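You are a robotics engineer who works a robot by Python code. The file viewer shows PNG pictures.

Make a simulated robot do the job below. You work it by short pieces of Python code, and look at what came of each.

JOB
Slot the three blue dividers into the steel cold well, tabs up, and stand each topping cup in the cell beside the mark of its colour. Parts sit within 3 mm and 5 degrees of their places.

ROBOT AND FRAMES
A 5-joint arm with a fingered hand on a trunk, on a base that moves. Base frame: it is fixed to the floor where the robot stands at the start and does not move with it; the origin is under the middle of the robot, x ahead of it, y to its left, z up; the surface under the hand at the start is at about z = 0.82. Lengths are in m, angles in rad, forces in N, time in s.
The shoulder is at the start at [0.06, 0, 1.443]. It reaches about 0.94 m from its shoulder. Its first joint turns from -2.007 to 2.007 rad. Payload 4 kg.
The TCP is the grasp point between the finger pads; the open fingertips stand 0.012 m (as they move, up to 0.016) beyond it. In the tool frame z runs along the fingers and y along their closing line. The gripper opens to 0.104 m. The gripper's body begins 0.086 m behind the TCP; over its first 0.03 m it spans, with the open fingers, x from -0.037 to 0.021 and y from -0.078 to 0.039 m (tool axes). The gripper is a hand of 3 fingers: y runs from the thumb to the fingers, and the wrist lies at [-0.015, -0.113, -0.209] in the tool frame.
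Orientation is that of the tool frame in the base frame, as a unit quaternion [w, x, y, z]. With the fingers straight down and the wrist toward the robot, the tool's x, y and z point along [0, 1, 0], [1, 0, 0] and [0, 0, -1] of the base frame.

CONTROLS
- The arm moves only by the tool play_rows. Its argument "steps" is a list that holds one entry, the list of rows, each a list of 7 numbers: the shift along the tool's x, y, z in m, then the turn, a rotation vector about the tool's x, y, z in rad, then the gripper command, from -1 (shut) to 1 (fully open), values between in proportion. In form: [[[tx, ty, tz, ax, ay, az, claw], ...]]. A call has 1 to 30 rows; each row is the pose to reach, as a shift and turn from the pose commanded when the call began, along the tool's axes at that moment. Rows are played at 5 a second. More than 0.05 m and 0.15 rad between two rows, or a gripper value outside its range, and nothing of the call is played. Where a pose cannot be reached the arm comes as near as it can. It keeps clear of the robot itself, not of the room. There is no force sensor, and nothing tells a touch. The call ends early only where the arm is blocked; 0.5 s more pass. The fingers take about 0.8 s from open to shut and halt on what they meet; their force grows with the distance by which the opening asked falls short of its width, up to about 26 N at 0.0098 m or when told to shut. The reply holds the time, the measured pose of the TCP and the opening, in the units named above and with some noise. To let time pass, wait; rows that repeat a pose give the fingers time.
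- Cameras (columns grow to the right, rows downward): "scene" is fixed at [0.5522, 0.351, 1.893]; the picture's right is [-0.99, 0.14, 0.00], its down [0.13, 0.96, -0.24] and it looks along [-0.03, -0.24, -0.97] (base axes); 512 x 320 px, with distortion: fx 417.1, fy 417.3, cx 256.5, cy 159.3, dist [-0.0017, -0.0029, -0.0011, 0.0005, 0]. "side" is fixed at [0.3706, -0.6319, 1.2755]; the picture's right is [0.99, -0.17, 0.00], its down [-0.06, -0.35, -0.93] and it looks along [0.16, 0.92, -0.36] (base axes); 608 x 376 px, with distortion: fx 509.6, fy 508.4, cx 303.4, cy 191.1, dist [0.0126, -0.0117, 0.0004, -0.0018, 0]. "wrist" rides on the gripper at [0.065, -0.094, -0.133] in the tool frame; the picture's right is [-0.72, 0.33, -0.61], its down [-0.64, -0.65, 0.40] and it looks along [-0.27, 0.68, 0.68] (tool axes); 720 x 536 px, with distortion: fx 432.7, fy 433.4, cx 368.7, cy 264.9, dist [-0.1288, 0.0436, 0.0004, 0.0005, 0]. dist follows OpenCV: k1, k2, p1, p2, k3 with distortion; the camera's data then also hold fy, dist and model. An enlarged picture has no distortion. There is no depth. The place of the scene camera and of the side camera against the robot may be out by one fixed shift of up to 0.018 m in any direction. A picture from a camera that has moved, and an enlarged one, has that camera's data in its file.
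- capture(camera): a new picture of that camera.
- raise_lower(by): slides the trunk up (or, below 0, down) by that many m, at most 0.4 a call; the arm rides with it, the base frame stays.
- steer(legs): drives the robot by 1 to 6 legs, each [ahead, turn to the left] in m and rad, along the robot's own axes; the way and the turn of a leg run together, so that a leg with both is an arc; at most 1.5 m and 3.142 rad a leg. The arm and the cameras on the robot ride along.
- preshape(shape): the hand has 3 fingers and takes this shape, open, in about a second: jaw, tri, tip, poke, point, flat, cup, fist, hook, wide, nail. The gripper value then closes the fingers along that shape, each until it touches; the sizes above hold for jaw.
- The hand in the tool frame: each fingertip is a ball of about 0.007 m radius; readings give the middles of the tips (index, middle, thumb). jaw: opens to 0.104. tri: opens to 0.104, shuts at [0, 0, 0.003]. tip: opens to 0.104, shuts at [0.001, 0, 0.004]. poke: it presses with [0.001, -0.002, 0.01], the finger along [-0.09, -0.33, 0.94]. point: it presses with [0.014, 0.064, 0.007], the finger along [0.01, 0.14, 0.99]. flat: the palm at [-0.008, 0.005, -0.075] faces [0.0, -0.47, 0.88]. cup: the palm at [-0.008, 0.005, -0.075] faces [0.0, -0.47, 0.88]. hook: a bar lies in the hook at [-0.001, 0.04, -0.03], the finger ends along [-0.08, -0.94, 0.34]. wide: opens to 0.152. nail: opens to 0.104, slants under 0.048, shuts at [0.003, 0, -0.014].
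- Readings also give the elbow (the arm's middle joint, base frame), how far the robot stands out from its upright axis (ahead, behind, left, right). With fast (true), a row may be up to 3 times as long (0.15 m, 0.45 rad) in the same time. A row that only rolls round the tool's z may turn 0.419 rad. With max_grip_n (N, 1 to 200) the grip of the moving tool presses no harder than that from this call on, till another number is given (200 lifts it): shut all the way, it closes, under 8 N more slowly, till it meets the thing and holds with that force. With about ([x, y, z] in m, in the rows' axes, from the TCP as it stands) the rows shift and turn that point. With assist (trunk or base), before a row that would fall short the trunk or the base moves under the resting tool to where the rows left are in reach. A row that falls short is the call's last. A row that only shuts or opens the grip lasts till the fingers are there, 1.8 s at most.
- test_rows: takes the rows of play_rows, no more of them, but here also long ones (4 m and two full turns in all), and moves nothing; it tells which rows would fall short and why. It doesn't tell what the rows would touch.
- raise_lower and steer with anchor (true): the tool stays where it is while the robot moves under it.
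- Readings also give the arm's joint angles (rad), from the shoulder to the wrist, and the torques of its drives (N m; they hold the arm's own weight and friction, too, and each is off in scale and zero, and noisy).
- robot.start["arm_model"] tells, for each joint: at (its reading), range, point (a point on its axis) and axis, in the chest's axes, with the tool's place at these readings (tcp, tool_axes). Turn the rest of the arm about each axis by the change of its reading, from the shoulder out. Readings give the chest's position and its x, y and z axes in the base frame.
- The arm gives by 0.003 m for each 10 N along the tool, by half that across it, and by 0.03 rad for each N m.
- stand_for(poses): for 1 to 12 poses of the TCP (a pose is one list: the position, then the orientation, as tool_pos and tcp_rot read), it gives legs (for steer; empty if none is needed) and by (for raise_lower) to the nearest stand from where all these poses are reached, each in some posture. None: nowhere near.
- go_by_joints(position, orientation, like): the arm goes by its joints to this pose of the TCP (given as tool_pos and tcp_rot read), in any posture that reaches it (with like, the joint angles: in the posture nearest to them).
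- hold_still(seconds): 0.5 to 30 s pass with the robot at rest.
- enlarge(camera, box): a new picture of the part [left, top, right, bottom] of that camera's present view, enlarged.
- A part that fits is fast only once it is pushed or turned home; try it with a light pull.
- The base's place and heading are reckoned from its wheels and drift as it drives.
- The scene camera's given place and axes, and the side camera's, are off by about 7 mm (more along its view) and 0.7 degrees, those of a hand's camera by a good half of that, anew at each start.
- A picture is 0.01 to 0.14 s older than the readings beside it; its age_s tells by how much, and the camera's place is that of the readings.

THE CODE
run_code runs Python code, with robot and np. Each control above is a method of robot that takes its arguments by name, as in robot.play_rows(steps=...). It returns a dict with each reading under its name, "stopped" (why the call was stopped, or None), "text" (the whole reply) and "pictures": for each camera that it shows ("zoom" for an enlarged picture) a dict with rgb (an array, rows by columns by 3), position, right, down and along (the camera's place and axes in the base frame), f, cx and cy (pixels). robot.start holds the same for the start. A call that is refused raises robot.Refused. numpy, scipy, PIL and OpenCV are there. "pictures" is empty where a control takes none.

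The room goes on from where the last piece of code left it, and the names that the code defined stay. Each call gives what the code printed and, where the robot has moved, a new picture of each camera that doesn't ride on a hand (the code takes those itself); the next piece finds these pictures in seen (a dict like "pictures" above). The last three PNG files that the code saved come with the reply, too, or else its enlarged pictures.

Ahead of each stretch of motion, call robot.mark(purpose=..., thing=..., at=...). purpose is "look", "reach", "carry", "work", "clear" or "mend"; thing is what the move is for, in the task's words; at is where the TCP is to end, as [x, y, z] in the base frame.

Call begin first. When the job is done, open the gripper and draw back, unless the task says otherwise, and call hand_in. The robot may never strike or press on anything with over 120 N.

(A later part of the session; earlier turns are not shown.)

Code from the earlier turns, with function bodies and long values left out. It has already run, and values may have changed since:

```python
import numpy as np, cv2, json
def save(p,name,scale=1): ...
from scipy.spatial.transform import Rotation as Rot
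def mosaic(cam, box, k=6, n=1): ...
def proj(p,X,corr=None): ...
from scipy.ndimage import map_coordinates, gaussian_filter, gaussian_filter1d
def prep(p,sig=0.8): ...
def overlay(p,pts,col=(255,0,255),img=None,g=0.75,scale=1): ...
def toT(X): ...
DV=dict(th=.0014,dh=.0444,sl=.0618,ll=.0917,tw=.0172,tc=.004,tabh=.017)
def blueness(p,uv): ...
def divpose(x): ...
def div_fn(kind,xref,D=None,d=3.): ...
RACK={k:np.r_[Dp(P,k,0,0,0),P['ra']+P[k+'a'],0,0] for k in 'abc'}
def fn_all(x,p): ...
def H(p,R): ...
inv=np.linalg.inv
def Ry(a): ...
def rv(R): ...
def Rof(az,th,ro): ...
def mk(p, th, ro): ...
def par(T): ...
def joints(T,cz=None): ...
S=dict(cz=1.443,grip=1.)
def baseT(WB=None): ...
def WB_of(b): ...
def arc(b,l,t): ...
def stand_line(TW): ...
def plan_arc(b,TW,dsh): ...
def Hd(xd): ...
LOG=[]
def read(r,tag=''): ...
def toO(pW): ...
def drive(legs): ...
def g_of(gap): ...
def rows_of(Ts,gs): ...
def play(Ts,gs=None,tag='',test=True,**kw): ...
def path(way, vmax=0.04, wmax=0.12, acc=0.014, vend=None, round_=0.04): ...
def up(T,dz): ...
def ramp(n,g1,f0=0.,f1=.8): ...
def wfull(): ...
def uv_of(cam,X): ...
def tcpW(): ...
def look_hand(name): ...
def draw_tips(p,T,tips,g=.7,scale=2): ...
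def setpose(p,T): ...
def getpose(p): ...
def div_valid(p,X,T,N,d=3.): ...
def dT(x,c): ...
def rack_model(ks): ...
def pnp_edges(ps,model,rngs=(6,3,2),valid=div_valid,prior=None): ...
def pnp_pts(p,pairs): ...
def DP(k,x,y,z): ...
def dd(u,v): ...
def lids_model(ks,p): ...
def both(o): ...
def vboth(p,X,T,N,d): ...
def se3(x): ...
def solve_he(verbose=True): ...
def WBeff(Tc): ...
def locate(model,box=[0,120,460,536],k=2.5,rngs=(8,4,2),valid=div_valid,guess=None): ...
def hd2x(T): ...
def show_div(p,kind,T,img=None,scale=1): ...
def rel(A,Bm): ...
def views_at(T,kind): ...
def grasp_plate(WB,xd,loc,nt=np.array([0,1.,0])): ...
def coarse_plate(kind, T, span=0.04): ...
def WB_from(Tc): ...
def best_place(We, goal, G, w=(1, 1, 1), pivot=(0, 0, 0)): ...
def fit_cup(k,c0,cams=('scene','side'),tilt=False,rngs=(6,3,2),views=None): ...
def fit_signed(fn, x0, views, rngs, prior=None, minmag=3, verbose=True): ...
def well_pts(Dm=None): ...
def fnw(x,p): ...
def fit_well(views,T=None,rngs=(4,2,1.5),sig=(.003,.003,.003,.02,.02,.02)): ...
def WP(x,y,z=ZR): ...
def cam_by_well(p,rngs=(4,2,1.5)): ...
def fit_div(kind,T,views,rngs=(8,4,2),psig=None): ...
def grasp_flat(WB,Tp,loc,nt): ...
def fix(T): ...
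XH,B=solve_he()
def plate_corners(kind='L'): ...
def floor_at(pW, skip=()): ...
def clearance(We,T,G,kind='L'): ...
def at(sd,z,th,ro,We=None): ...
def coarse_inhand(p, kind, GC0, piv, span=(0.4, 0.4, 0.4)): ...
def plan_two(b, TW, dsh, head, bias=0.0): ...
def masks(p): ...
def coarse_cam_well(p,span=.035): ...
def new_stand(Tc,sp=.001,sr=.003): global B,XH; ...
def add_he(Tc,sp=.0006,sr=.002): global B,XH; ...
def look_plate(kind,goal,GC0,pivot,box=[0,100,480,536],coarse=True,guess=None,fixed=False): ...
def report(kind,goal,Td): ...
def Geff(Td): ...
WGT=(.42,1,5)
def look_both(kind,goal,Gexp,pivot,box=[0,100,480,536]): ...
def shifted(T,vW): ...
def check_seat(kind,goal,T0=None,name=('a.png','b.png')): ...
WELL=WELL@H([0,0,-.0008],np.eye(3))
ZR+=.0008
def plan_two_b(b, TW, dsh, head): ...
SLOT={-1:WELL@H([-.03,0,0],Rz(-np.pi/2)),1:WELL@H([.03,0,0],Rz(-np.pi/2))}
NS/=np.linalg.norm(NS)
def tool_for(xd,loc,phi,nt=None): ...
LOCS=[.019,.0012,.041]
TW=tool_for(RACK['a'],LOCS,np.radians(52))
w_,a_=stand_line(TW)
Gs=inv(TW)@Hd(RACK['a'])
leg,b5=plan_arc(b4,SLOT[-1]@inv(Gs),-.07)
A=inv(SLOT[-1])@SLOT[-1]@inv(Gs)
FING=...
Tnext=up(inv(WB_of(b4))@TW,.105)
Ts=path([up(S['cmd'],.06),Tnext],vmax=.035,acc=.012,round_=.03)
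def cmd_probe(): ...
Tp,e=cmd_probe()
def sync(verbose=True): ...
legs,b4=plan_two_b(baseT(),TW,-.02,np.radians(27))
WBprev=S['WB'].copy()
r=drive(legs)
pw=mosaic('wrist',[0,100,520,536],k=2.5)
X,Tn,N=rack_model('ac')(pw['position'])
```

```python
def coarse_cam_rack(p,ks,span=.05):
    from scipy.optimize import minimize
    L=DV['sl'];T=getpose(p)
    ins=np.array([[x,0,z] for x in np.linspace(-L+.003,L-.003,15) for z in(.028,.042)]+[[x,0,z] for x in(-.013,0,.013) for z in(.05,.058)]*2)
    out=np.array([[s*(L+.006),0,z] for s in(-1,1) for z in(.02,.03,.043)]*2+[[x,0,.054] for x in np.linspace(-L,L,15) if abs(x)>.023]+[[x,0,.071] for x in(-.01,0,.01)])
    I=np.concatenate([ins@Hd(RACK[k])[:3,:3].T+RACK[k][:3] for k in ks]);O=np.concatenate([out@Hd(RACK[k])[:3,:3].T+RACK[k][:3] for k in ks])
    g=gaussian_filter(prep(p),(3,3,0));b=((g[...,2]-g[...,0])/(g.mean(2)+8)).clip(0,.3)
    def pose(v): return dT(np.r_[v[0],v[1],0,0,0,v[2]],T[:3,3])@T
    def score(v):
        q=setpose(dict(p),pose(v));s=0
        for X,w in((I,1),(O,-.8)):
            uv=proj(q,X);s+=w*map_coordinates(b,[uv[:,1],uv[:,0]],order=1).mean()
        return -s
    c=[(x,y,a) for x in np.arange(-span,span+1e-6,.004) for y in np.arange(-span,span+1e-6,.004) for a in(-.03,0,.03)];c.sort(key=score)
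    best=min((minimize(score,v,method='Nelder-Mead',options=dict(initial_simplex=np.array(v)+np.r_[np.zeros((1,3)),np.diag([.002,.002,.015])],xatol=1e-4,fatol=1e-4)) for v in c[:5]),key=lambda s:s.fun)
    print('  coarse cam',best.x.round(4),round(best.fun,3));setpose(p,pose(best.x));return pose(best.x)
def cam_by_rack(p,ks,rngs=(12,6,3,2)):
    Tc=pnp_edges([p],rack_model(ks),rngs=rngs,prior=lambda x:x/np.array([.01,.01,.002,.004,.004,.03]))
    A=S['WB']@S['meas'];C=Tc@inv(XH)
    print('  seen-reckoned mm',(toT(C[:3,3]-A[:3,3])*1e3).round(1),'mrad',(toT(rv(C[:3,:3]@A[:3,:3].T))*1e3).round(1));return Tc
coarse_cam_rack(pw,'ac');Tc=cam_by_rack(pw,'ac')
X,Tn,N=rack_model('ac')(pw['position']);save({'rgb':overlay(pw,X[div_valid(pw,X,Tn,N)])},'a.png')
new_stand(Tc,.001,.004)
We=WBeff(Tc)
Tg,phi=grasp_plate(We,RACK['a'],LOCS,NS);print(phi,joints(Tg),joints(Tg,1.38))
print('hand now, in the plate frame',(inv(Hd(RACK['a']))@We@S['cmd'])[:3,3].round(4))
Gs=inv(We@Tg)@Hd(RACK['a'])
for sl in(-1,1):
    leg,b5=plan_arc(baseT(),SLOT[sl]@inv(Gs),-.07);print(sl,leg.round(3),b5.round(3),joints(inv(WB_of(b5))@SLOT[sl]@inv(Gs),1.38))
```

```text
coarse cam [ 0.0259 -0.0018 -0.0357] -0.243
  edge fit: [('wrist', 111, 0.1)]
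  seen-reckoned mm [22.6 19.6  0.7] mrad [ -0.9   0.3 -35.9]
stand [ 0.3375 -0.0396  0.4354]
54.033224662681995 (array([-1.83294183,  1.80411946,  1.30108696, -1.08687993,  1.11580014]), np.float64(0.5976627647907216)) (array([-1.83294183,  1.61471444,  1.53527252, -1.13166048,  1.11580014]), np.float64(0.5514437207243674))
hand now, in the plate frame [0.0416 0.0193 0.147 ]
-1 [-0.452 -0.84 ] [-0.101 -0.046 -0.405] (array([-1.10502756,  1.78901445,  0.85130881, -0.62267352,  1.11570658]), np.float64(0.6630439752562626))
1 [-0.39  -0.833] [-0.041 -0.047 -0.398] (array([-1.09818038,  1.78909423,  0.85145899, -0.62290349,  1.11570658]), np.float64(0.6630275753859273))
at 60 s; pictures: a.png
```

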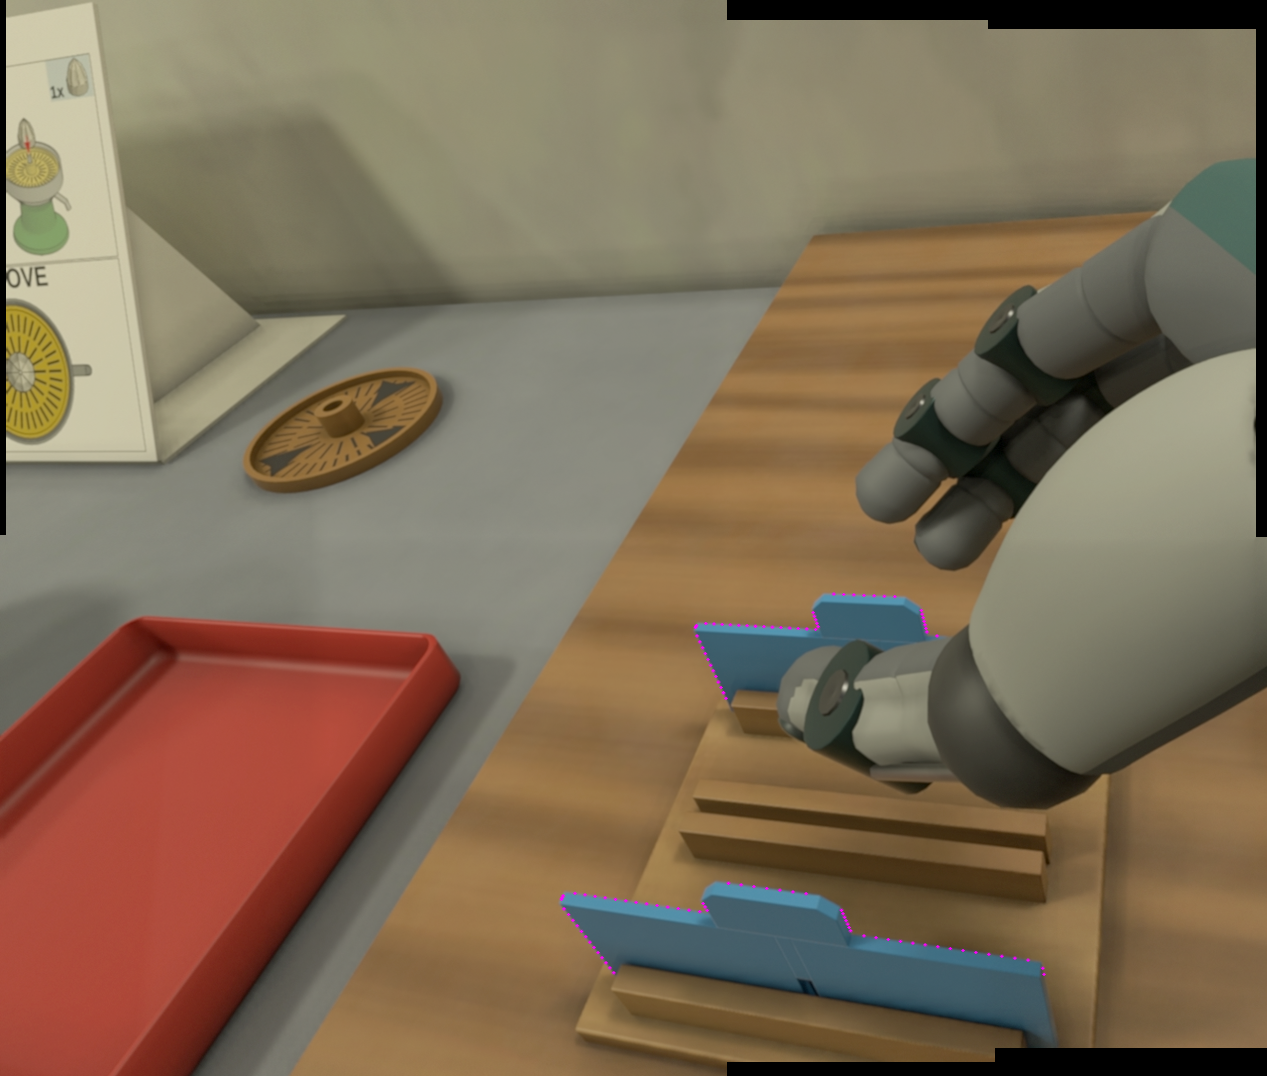

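```python
robot.mark(purpose='reach',thing='first short blue divider',at=toO((We@Tg)[:3,3]))
S['cmd']=up(S['cmd'],-.06)
r=read(robot.raise_lower(by=-.06),'trunk');sync()
pw=mosaic('wrist',[0,150,520,536],k=2.5);setpose(pw,We@S['cmd']@XH);Tc=cam_by_rack(pw,'ac');add_he(Tc)
We=WBeff(Tc);Tg,phi=grasp_plate(We,RACK['a'],LOCS,NS);print(phi,(inv(Hd(RACK['a']))@We@S['cmd'])[:3,3].round(4))
via=shifted(Tg,Hd(RACK['a'])[:3,:3]@[.012,0,.032])
Ts=path([via,Tg],vmax=.014,wmax=.05,acc=.008,vend=.003,round_=.012);print([(inv(Hd(RACK['a']))@We@T)[:3,3].round(3).tolist() for T in Ts])
r=play(Ts,tag='at A');sync()
pw=mosaic('wrist',[0,150,520,536],k=2.5);setpose(pw,We@S['cmd']@XH);Tc=cam_by_rack(pw,'ac');add_he(Tc)
A=inv(Hd(RACK['a']))@Tc@inv(XH);print(A.round(4),(S['tips']@A[:3,:3].T+A[:3,3]).round(4))
D=look_hand('atA');TW=Tc@inv(XH)
save({'rgb':draw_tips(pw,TW,S['tips'],scale=1)},'a.png');save({'rgb':draw_tips(D['sc'],TW,S['tips'])},'b.png')
```

```text
trunk t 61.2 stopped None gap 0.0285 | meas-cmd mm [-0.2  1.4  0.2] mrad [ 0.9 -1.8  1.8] cz 1.3822 q [-1.784  1.473  1.684 -1.124  1.082]
  aim against my record [0.1 0.3 0. ] [-0.  0.  0.]
  edge fit: [('wrist', 105, 0.06)]
  seen-reckoned mm [ 0.4 -1.1 -0.4] mrad [-0.6  0.4  0.1]
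stand [ 0.338  -0.0405  0.4356]
53.94600511686716 [0.0415 0.019  0.0865]
[[0.039, 0.014, 0.083], [0.033, 0.006, 0.076], [0.028, 0.002, 0.066], [0.024, 0.001, 0.054], [0.021, 0.001, 0.046], [0.019, 0.001, 0.041]]
at A t 63.0 stopped None gap 0.0285 | meas-cmd mm [-0.3  0.6  0.1] mrad [-2.3 -1.1 -1.9] cz 1.3825 q [-1.831  1.618  1.525 -1.122  1.115]
{"joints allow a turn about the tool's z of": [0.0, 0.0]}
  aim against my record [ 0.  0. -0.] [-0.   0.1 -0.1]
  edge fit: [('wrist', 107, 0.08)]
  seen-reckoned mm [0.1 0.9 0.8] mrad [-0.3 -0.2  3.3]
stand [ 0.3387 -0.0396  0.437 ]
[[-0.589   0.0986 -0.8021  0.0193]
 [ 0.0127  0.9935  0.1129  0.002 ]
 [ 0.808   0.0563 -0.5865  0.042 ]
 [ 0.      0.      0.      1.    ]] [[ 0.0151  0.0238  0.0454]
 [ 0.0246  0.0233  0.032 ]
 [ 0.0142 -0.0191  0.0399]]
at 63 s; pictures: scene, side, a.png, b.png
```

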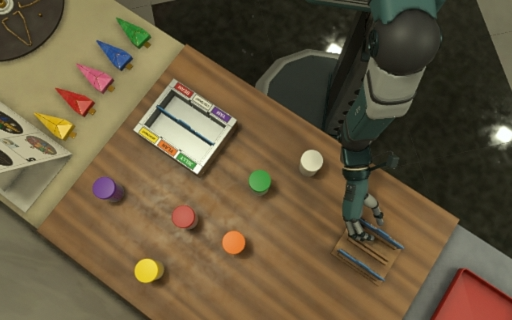

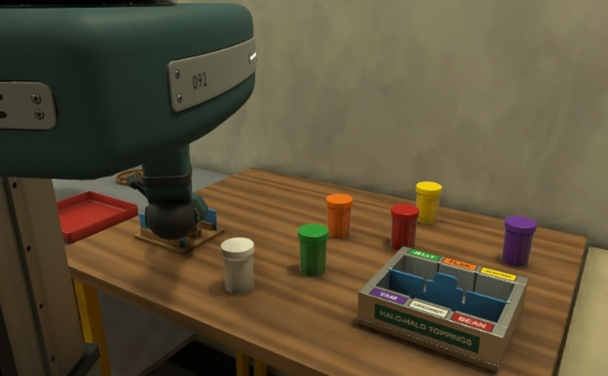

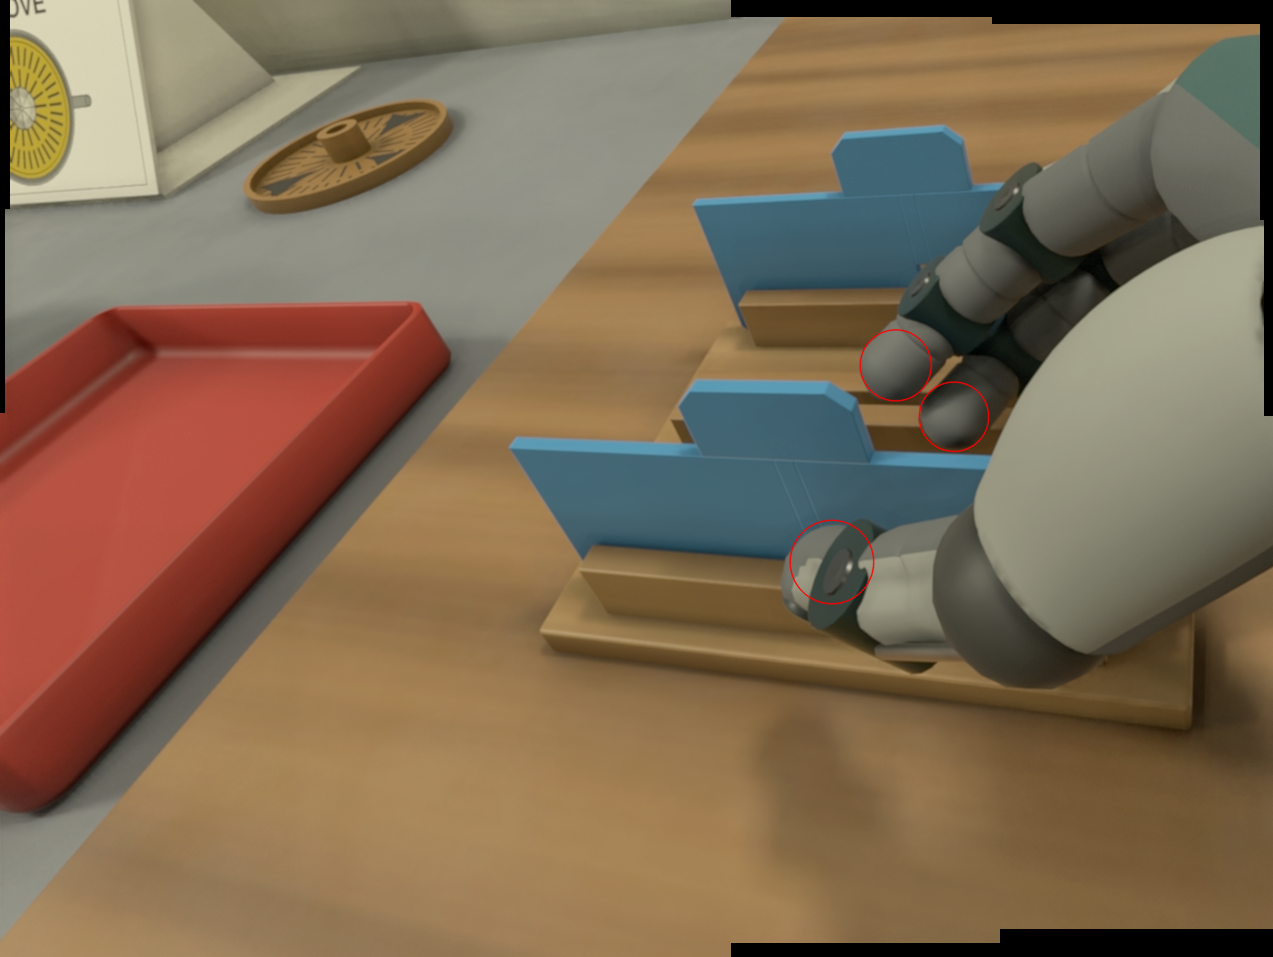

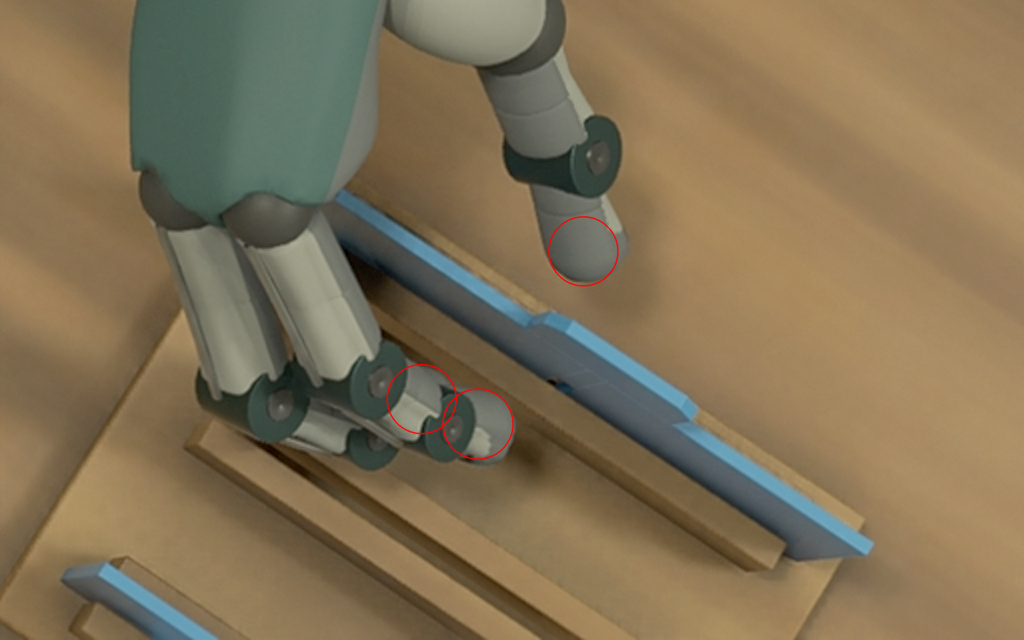

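```python
We=WBeff(Tc)
T1=shifted(S['cmd'],Hd(RACK['a'])[:3,:3]@[0,-.0012,-.003])
robot.mark(purpose='reach',thing='first short blue divider',at=toO((We@T1)[:3,3]))
r=play([T1,T1,T1],[g_of(.02),g_of(.009),-1.],'grip A');print(S['tips'])
pw=mosaic('wrist',[100,200,520,536],k=2.5);setpose(pw,We@S['cmd']@XH);Tc=getpose(pw)
sc=mosaic('scene',[335,205,415,262])
Td=fit_div('S',Hd(RACK['a']),[pw,sc],rngs=(12,6,3,2));print('plate moved',rel(Hd(RACK['a']),Td))
GC=inv(Tc)@Td;G=XH@GC;print('tips on plate',(S['tips']@inv(G)[:3,:3].T+inv(G)[:3,3]).round(4))
save({'rgb':show_div(pw,'S',Td)},'a.png');save({'rgb':show_div(sc,'S',Td,scale=2)},'b.png')
```

```text
grip A t 64.7 stopped None gap 0.0062 | meas-cmd mm [ 1.5  0.1 -0. ] mrad [-3.1 -0.4  0.5] cz 1.3825 q [-1.833  1.627  1.52  -1.126  1.115]
{"joints allow a turn about the tool's z of": [0.0, 0.0]}
[[ 0.0054  0.0126  0.0042]
 [-0.0109  0.006   0.004 ]
 [ 0.0002 -0.0127  0.0025]]
  edge fit: [('wrist', 21, 0.04), ('scene', 30, 0.09)]
plate moved mm [ 0.   -2.69 -1.69] deg [-1.88  0.01 -0.07]
tips on plate [[ 0.0139  0.0151  0.0438]
 [ 0.023   0.0088  0.0302]
 [ 0.0159 -0.0101  0.0383]]
at 65 s; pictures: scene, side, a.png, b.png
```

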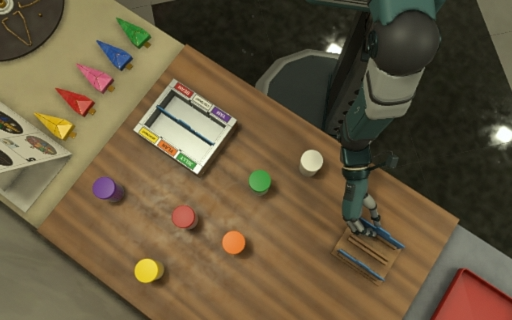

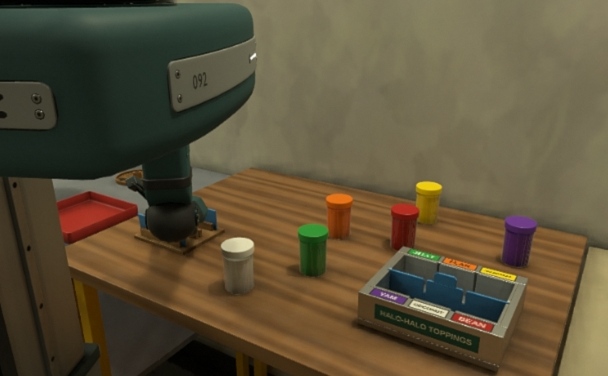

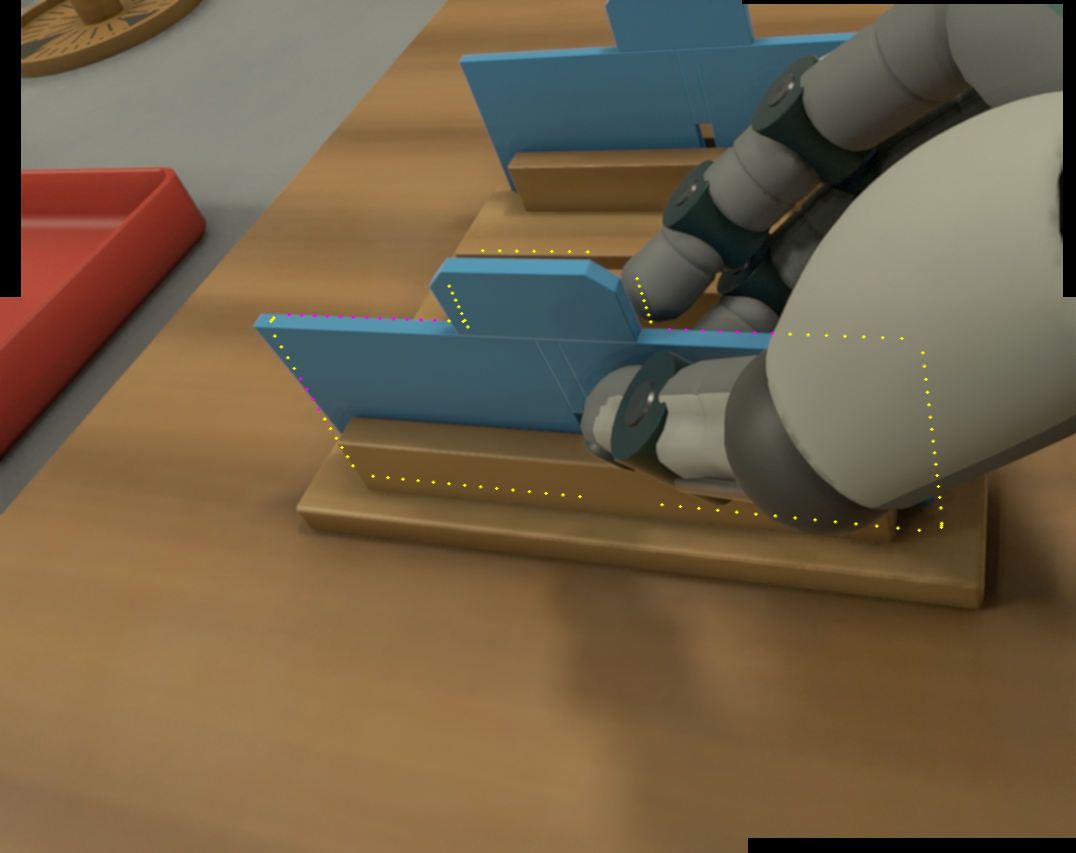

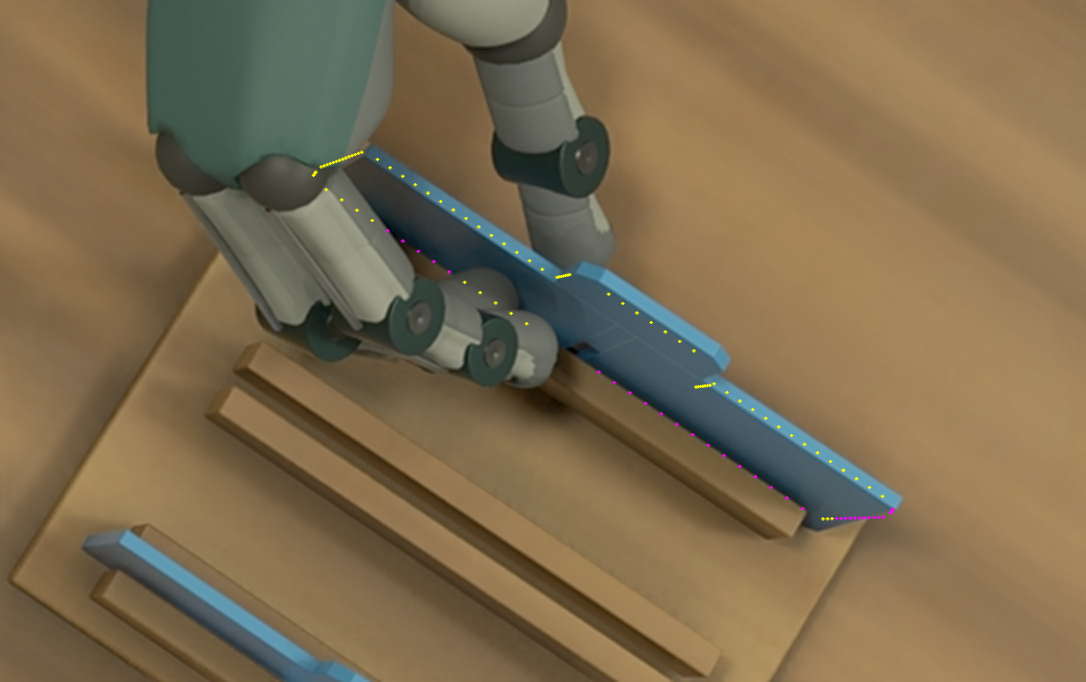

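```python
r=read(robot.hold_still(seconds=.6),'settle');print(S['tips'])
pw=mosaic('wrist',[100,200,520,536],k=2.5);setpose(pw,We@S['cmd']@XH)
Tc=pnp_edges([pw],rack_model('c'),rngs=(14,8,4,2),prior=lambda x:x/np.array([.002,.002,.002,.002,.002,.004]))
sc=mosaic('scene',[335,205,415,262])
Td=fit_div('S',Hd(RACK['a'])@H([0,0,0],Rot.from_rotvec([.04,0,0]).as_matrix()),[pw,sc],rngs=(12,6,3,2),psig=np.array([.002,.0005,.0005,.08,.02,.01]));print('plate moved',rel(Hd(RACK['a']),Td))
GC=inv(Tc)@Td;G=XH@GC;print('tips on plate',(S['tips']@inv(G)[:3,:3].T+inv(G)[:3,3]).round(4))
save({'rgb':show_div(pw,'S',Td)},'a.png');save({'rgb':show_div(sc,'S',Td,scale=2)},'b.png')
```

```text
settle t 65.4 stopped None gap 0.0046 | meas-cmd mm [ 1.5  0.2 -0.1] mrad [-3.1 -0.4  0.5] cz 1.3825 q [-1.833  1.628  1.52  -1.126  1.115]
[[ 0.0037  0.0056  0.0023]
 [-0.0103  0.006   0.0036]
 [ 0.0003 -0.0061  0.0012]]
  edge fit: [('wrist', 51, 0.04)]
  edge fit: [('wrist', 58, 0.09), ('scene', 50, 0.14)]
plate moved mm [ 0.95 -0.64  0.53] deg [-2.32  0.8   0.08]
tips on plate [[ 0.0151  0.0055  0.0404]
 [ 0.0225  0.0064  0.0284]
 [ 0.0168 -0.0061  0.0371]]
at 65 s; pictures: scene, side, a.png, b.png
```

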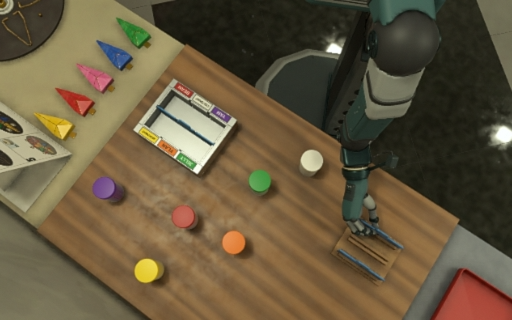

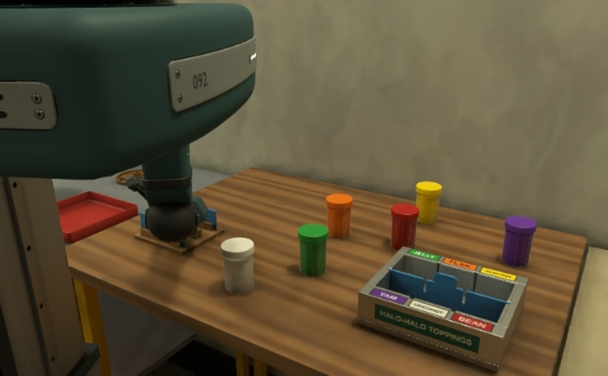

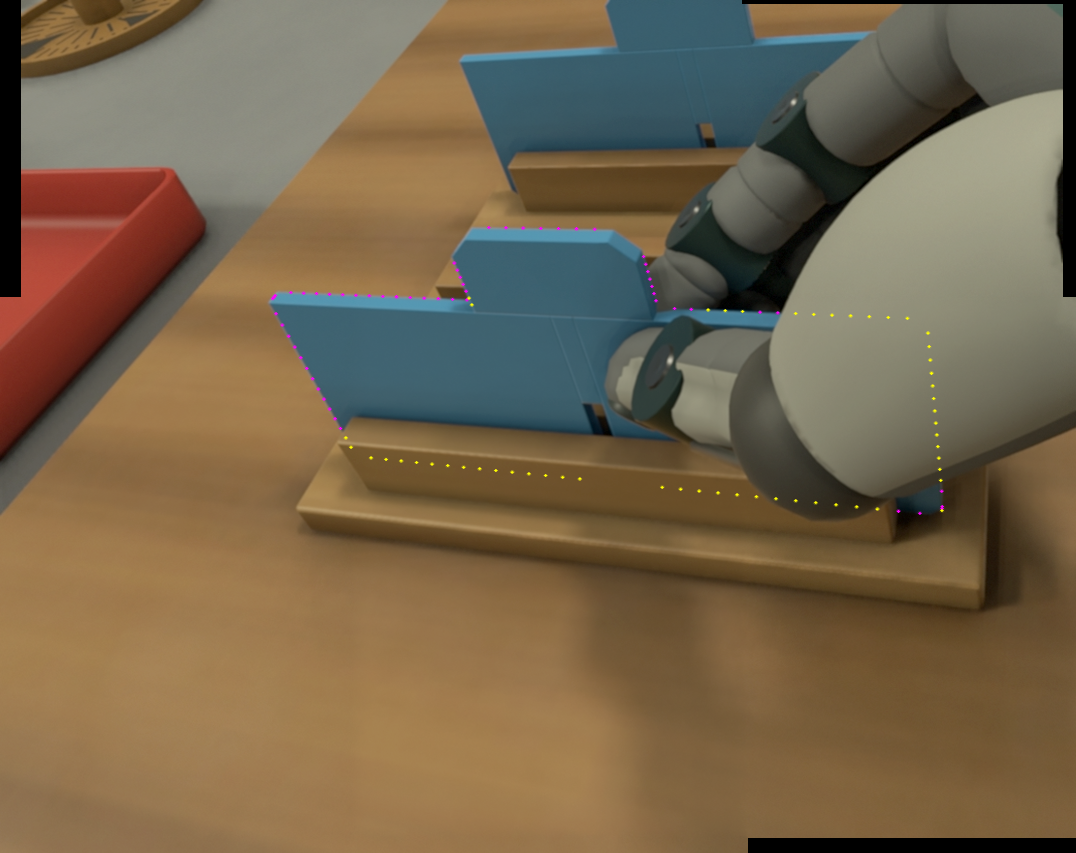

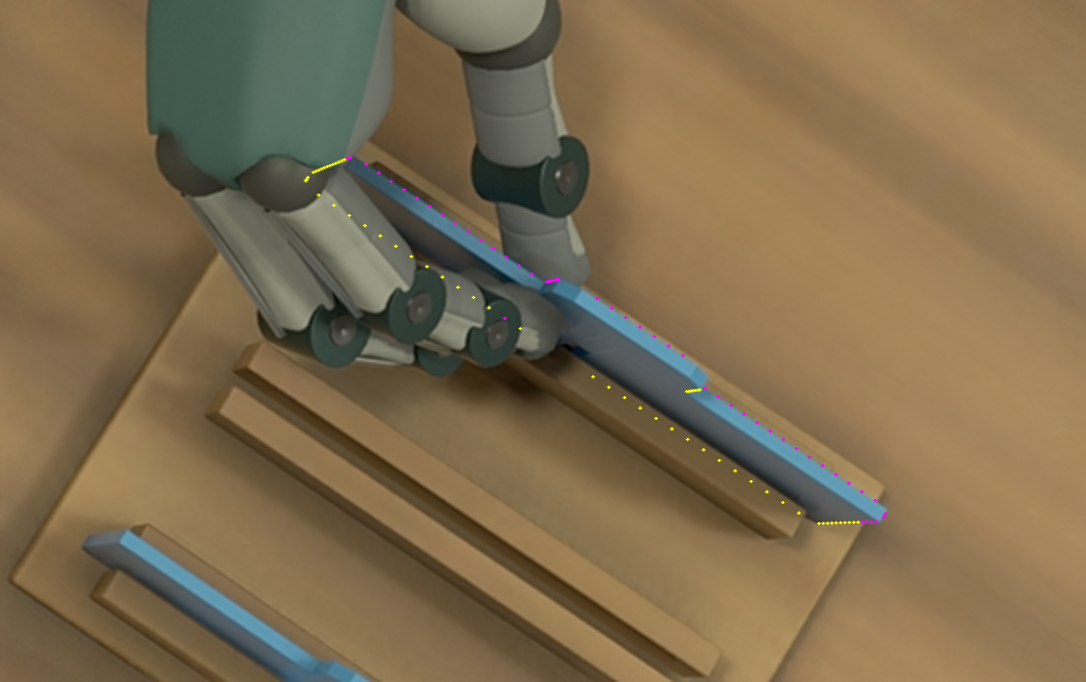

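```python
PIVS=[.017,0,.037];pivS=H(PIVS,np.eye(3))
robot.mark(purpose='carry',thing='first short blue divider',at=toO((SLOT[-1]@inv(G))[:3,3]))
Ts=path([up(fix(S['cmd']),.105)],vmax=.025,acc=.006)
r=play(Ts,tag='lift A');print(S['tips'])
def inhand(kind,GC0,pivot,box=[100,200,520,536],coarse=True):
    p=mosaic('wrist',box,k=2.5);Tc=getpose(setpose(p,S['WB']@S['meas']@XH))
    Td=coarse_inhand(p,kind,GC0,pivot,span=(.2,.15,.2)) if coarse else Tc@GC0
    Td=fit_div(kind,Td,[p],rngs=(12,6,3,2));GC=inv(Tc)@Td;Pv=H(pivot,np.eye(3));G=XH@GC
    print('  in-hand change',rel(GC0@Pv,GC@Pv),'normal in tool',G[:3,1].round(3));print('  tips on plate',(S['tips']@inv(G)[:3,:3].T+inv(G)[:3,3]).round(4).tolist())
    save({'rgb':show_div(p,kind,Td)},'a.png');return GC,Td,p
GC,Td,pw=inhand('S',GC,PIVS);G=XH@GC
sc,si=views_at(Td,'S');Td2=fit_div('S',Td,[sc,si],rngs=(10,5,2));print('fixed against wrist',rel(Td,Td2))
save({'rgb':show_div(sc,'S',Td2,scale=2)},'b.png')
for sl in(-1,1):
    leg,b5=plan_arc(baseT(),SLOT[sl]@inv(G),-.07);print(sl,leg.round(3),b5.round(3),joints(inv(WB_of(b5))@SLOT[sl]@inv(G)))
```

```text
lift A t 67.5 stopped None gap 0.0046 | meas-cmd mm [ 1.1 -0.1 -0. ] mrad [-3.3 -0.4  0.5] cz 1.3825 q [-1.833  1.319  1.831 -1.127  1.115]
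{"joints allow a turn about the tool's z of": [0.0, 0.0]}
[[ 0.0048  0.0061  0.0023]
 [-0.0103  0.006   0.0036]
 [ 0.0003 -0.0061  0.0012]]
  coarse in hand [-5.3  1.8 -0.9] [-0.6  0.2  1.1] -0.228
  edge fit: [('wrist', 78, 0.1)]
  in-hand change mm [-0.17 -0.08 -0.  ] deg [-0.64 -0.12 -0.84] normal in tool [-0.04   0.99   0.133]
  tips on plate [[0.0146, 0.006, 0.0414], [0.0225, 0.0067, 0.0285], [0.0171, -0.0061, 0.0371]]
  edge fit: [('scene', 72, 0.1), ('side', 53, 0.1)]
fixed against wrist mm [-1.63  0.92 -1.09] deg [-0.14 -0.14 -0.2 ]
-1 [-0.461 -0.844] [-0.109 -0.046 -0.407] (array([-1.10277291,  1.83984949,  0.77137372, -0.62482372,  1.06550693]), np.float64(0.671240077517102))
1 [-0.399 -0.838] [-0.049 -0.047 -0.401] (array([-1.09639525,  1.83992096,  0.77153777, -0.62505925,  1.06550693]), np.float64(0.67122434964273))
at 68 s; pictures: scene, side, a.png, b.png
```

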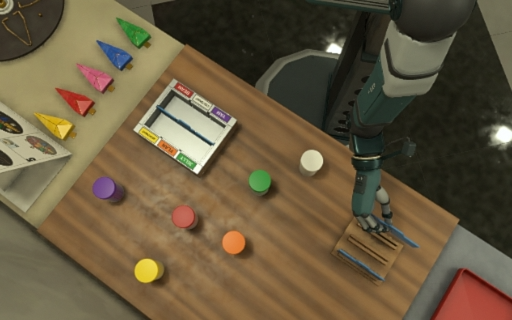

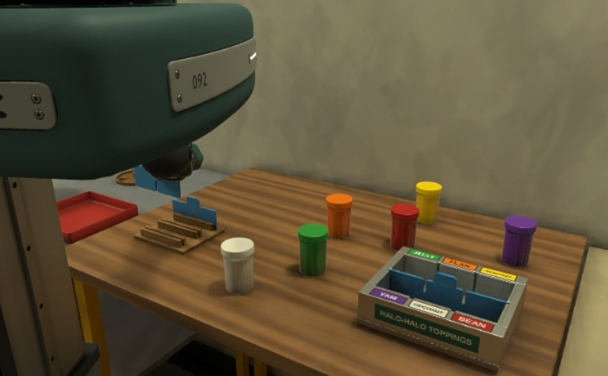

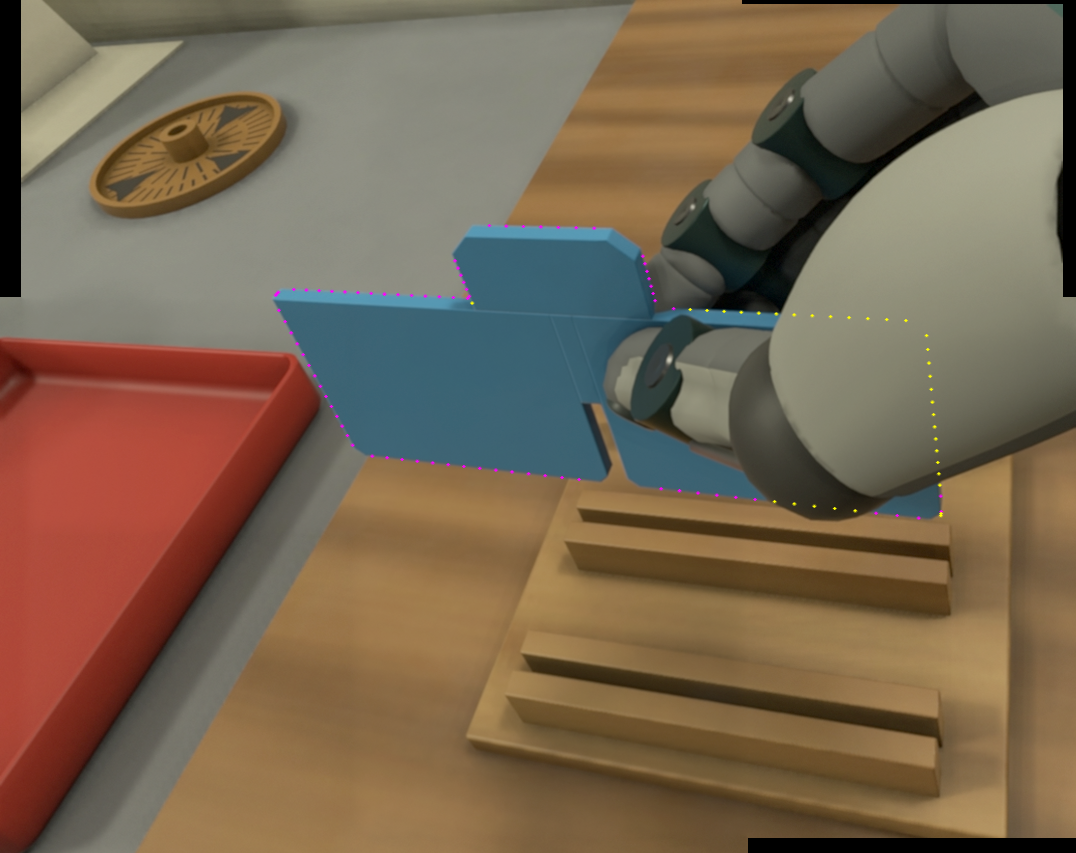

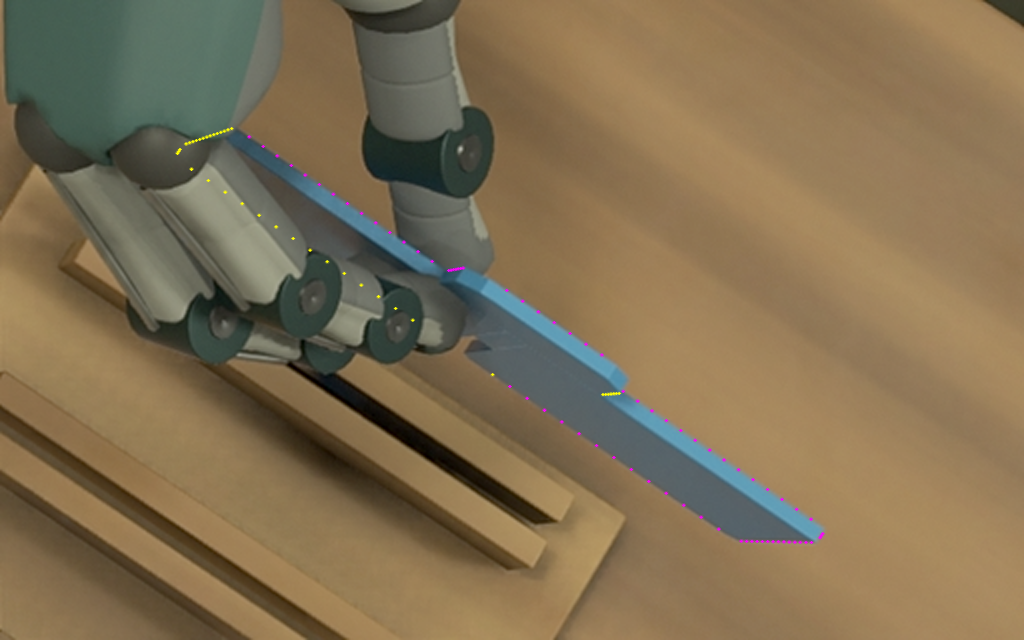

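```python
leg,b5=plan_arc(baseT(),SLOT[-1]@inv(G),-.07)
robot.mark(purpose='carry',thing='first short blue divider',at=toO((SLOT[-1]@inv(G))[:3,3]))
WBprev=S['WB'].copy()
r=drive([[leg[0]*1.013,leg[1]]]);print('planned',b5,S['tips'].tolist());sync()
def WB_at(b,like): return like@inv(WB_of(baseT(like)))@WB_of(b)
S['WB']=WB_at(b5,WBprev)
GC,Td,pw=inhand('S',GC,PIVS,coarse=False);G=XH@GC
Td=coarse_plate('S',Td,span=.036)
sc,si=views_at(Td,'S');Td=fit_div('S',Td,[sc,si],rngs=(10,5,2))
save({'rgb':show_div(sc,'S',Td,scale=2)},'b.png');save({'rgb':show_div(si,'S',Td,scale=2)},'c.png')
new_stand(Td@inv(GC),.001,.005)
G=XH@GC
for w in[(1,1,5),(.42,1,5)]:
    T,err=best_place(S['WB'],SLOT[-1],G,w=w);print(err.round(2),joints(T))
```

```text
steer t 70.8 stopped None gap 0.0043 | meas-cmd mm [-0.7 -0.1  0.1] mrad [-3.1 -1.   0.4] cz 1.3832 q [-1.834  1.319  1.829 -1.127  1.115]
base (table frame) [-0.1168 -0.0459 -0.3957] -22.67 stands out [0.286, 0.286, 0.583, 0.326]
planned [-0.10859919 -0.0462234  -0.40745803] [[0.0048, 0.0061, 0.0023], [-0.0103, 0.006, 0.0036], [0.0003, -0.0061, 0.0012]]
  aim against my record [-0.2  0.3  0.5] [-3.  -0.6  0.2]
  edge fit: [('wrist', 80, 0.07)]
  in-hand change mm [-0.26 -0.12  0.16] deg [ 0.59 -0.18  0.34] normal in tool [-0.029  0.991  0.132]
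  tips on plate [[0.0149, 0.0062, 0.0412], [0.0228, 0.0067, 0.0283], [0.0173, -0.0059, 0.037]]
  coarse [-0.0051  0.0025 -0.0067] -0.258
  edge fit: [('scene', 76, 0.25), ('side', 26, 0.24)]
stand [-0.1141 -0.0468 -0.407 ]
[ 0.05 -0.06 -0.01] (array([-1.09943607,  1.86126883,  0.72095164, -0.58948662,  1.0729497 ]), np.float64(0.6758597189979767))
[ 0.1  -0.02 -0.  ] (array([-1.09944019,  1.86188045,  0.72059187, -0.59086938,  1.07279817]), np.float64(0.6758911418030408))
at 71 s; pictures: scene, side, a.png, b.png, c.png
```

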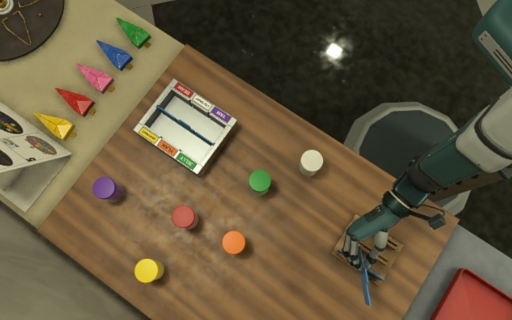

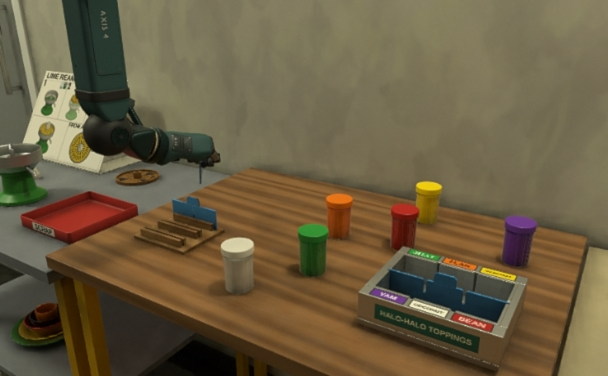

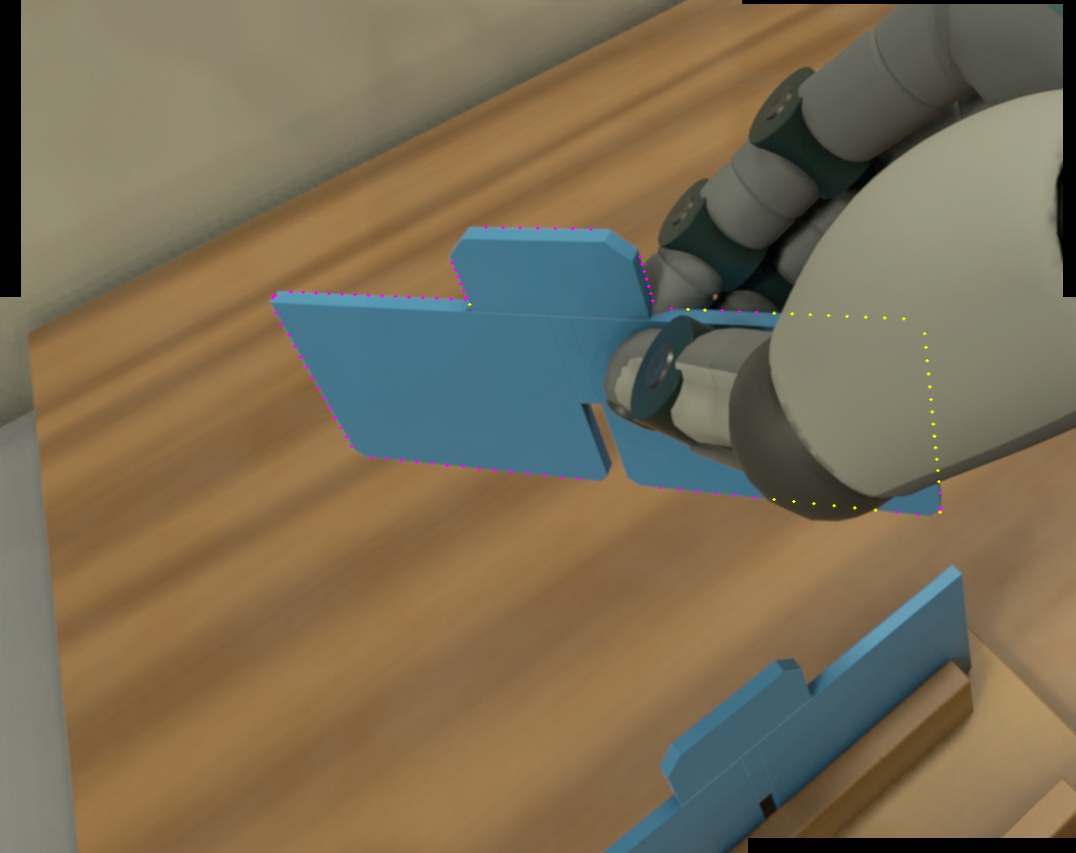

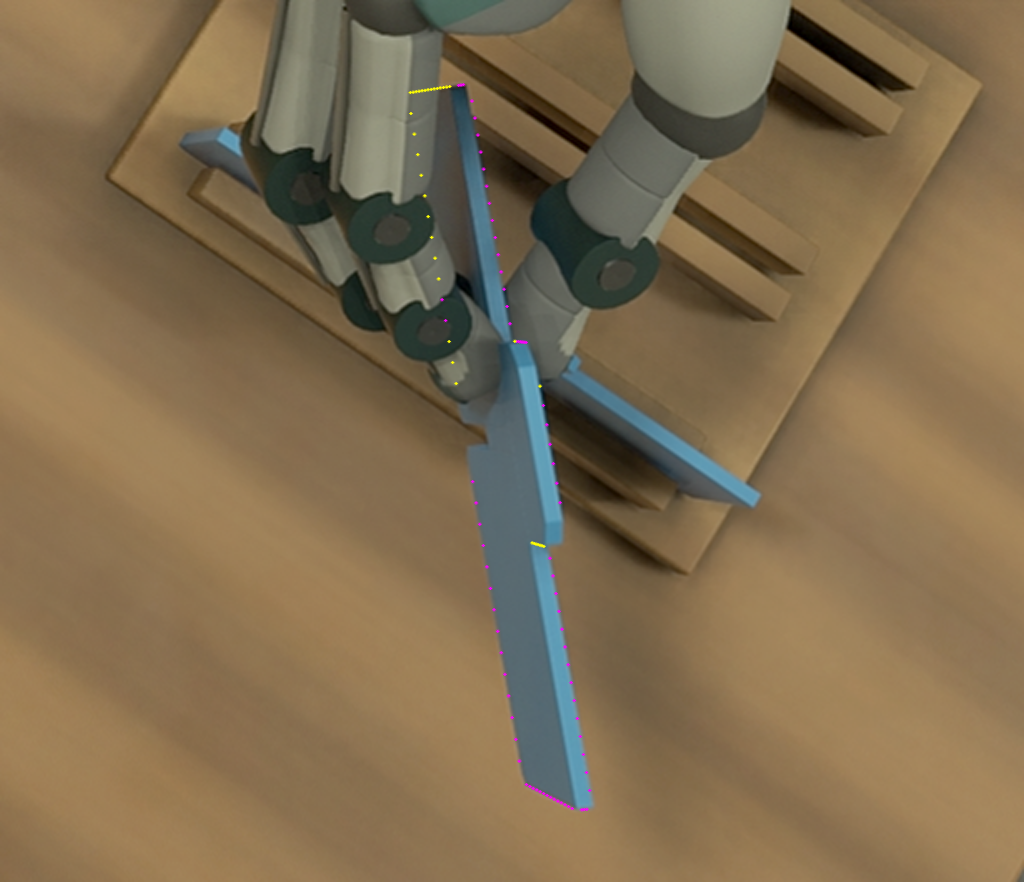

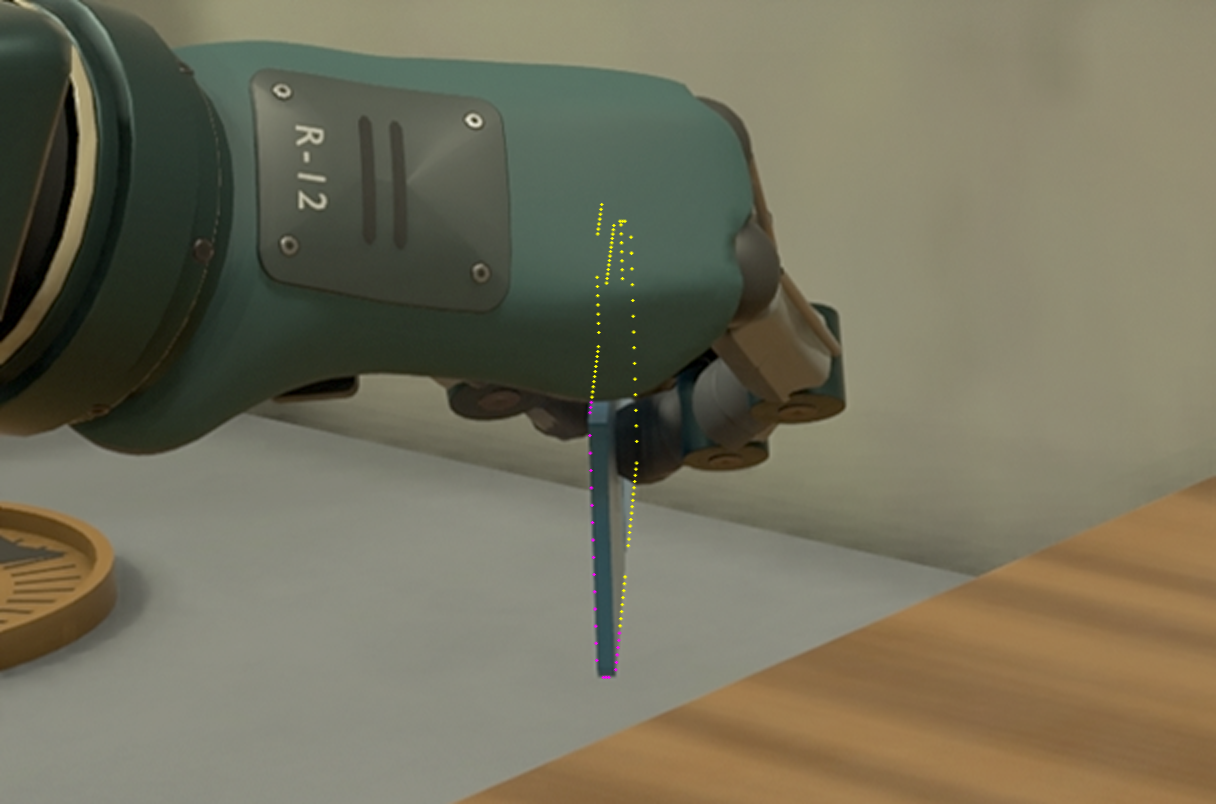

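```python
goal=SLOT[-1];Ge=Geff(Td)
Th,err=best_place(S['WB'],goal@H([0,0,ZR+.012],np.eye(3)),Ge,w=WGT)
via=Th.copy();via[2,3]=S['cmd'][2,3]
Ts=path([via,Th],vmax=.032,acc=.008,vend=.004,round_=[(.07,.035)]);print(len(Ts),[round(float(clearance(S['WB'],T,Ge,'S')),3) for T in Ts])
robot.mark(purpose='carry',thing='first short blue divider',at=toO((goal@inv(G))[:3,3]))
r=play(Ts,tag='over slot A');print(S['tips'].tolist());sync()
def look_short(goal,GC0):
    pw=mosaic('wrist',[0,100,520,536],k=2.5);setpose(pw,S['WB']@S['meas']@XH)
    Tc=cam_by_well(pw,rngs=(20,12,6,3,1.5))
    Tdw=fit_div('S',Tc@GC0,[pw],rngs=(10,6,3,2),psig=np.array([.001,.001,.001,.03,.03,.03]));print(' wrist:');report('S',goal,Tdw)
    print('  in hand',rel(GC0@pivS,inv(Tc)@Tdw@pivS))
    sc,si=views_at(Tdw,'S');Tdf=fit_div('S',Tdw,[sc,si],rngs=(6,3,2),psig=np.array([.001,.001,.001,.02,.02,.02]));print(' fixed:');report('S',goal,Tdf)
    X,Tn,N=well_pts()
    save({'rgb':overlay(pw,X@WELL[:3,:3].T+WELL[:3,3],col=(0,255,0),img=show_div(pw,'S',Tdw))},'a.png');save({'rgb':show_div(sc,'S',Tdf,scale=2)},'b.png');save({'rgb':show_div(si,'S',Tdf,scale=2)},'c.png')
    return pw,Tc,Tdw,Tdf
pw,Tc,Tdw,Tdf=look_short(goal,GC)
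```

```text
21 [0.043, 0.043, 0.043, 0.112, 0.112, 0.112, 0.112, 0.112, 0.112, 0.031, 0.031, 0.112, 0.112, 0.112, 0.057, 0.056, 0.052, 0.044, 0.03, 0.018, 0.011]
over slot A t 75.5 stopped None gap 0.0041 | meas-cmd mm [-1.2 -0.1  0.8] mrad [-2.1  1.1  3.3] cz 1.3832 q [-1.101  1.644  1.019 -0.689  1.073]
{"joints allow a turn about the tool's z of": [0.0, 0.0]}
[[0.005, 0.0049, 0.0015], [-0.0096, 0.0054, 0.0028], [0.0005, -0.0076, 0.0011]]
  aim against my record [-0.   0.2 -0.6] [0.  0.1 0.2]
  signed fit: [('wrist', 115, 0.08)]
  seen-reckoned mm [ 0.3  0.5 -0.3] mrad [-0.6  1.2  2.6]
  edge fit: [('wrist', 78, 0.09)]
 wrist:
  plate against its seat mm [-1.24  0.14 57.71] deg [ 1.49  0.47 -1.74] | lower corners [[-1.2, 2.0, 58.2], [-1.3, -1.7, 57.2]]
  in hand mm [-0.21 -0.31 -0.28] deg [ 0.62 -0.15 -2.09]
  edge fit: [('scene', 84, 0.26), ('side', 46, 0.74)]
 fixed:
  plate against its seat mm [-1.38  0.25 58.32] deg [ 1.8   0.19 -1.65] | lower corners [[-1.4, 2.0, 58.6], [-1.4, -1.5, 58.1]]
at 75 s; pictures: scene, side, a.png, b.png, c.png
```

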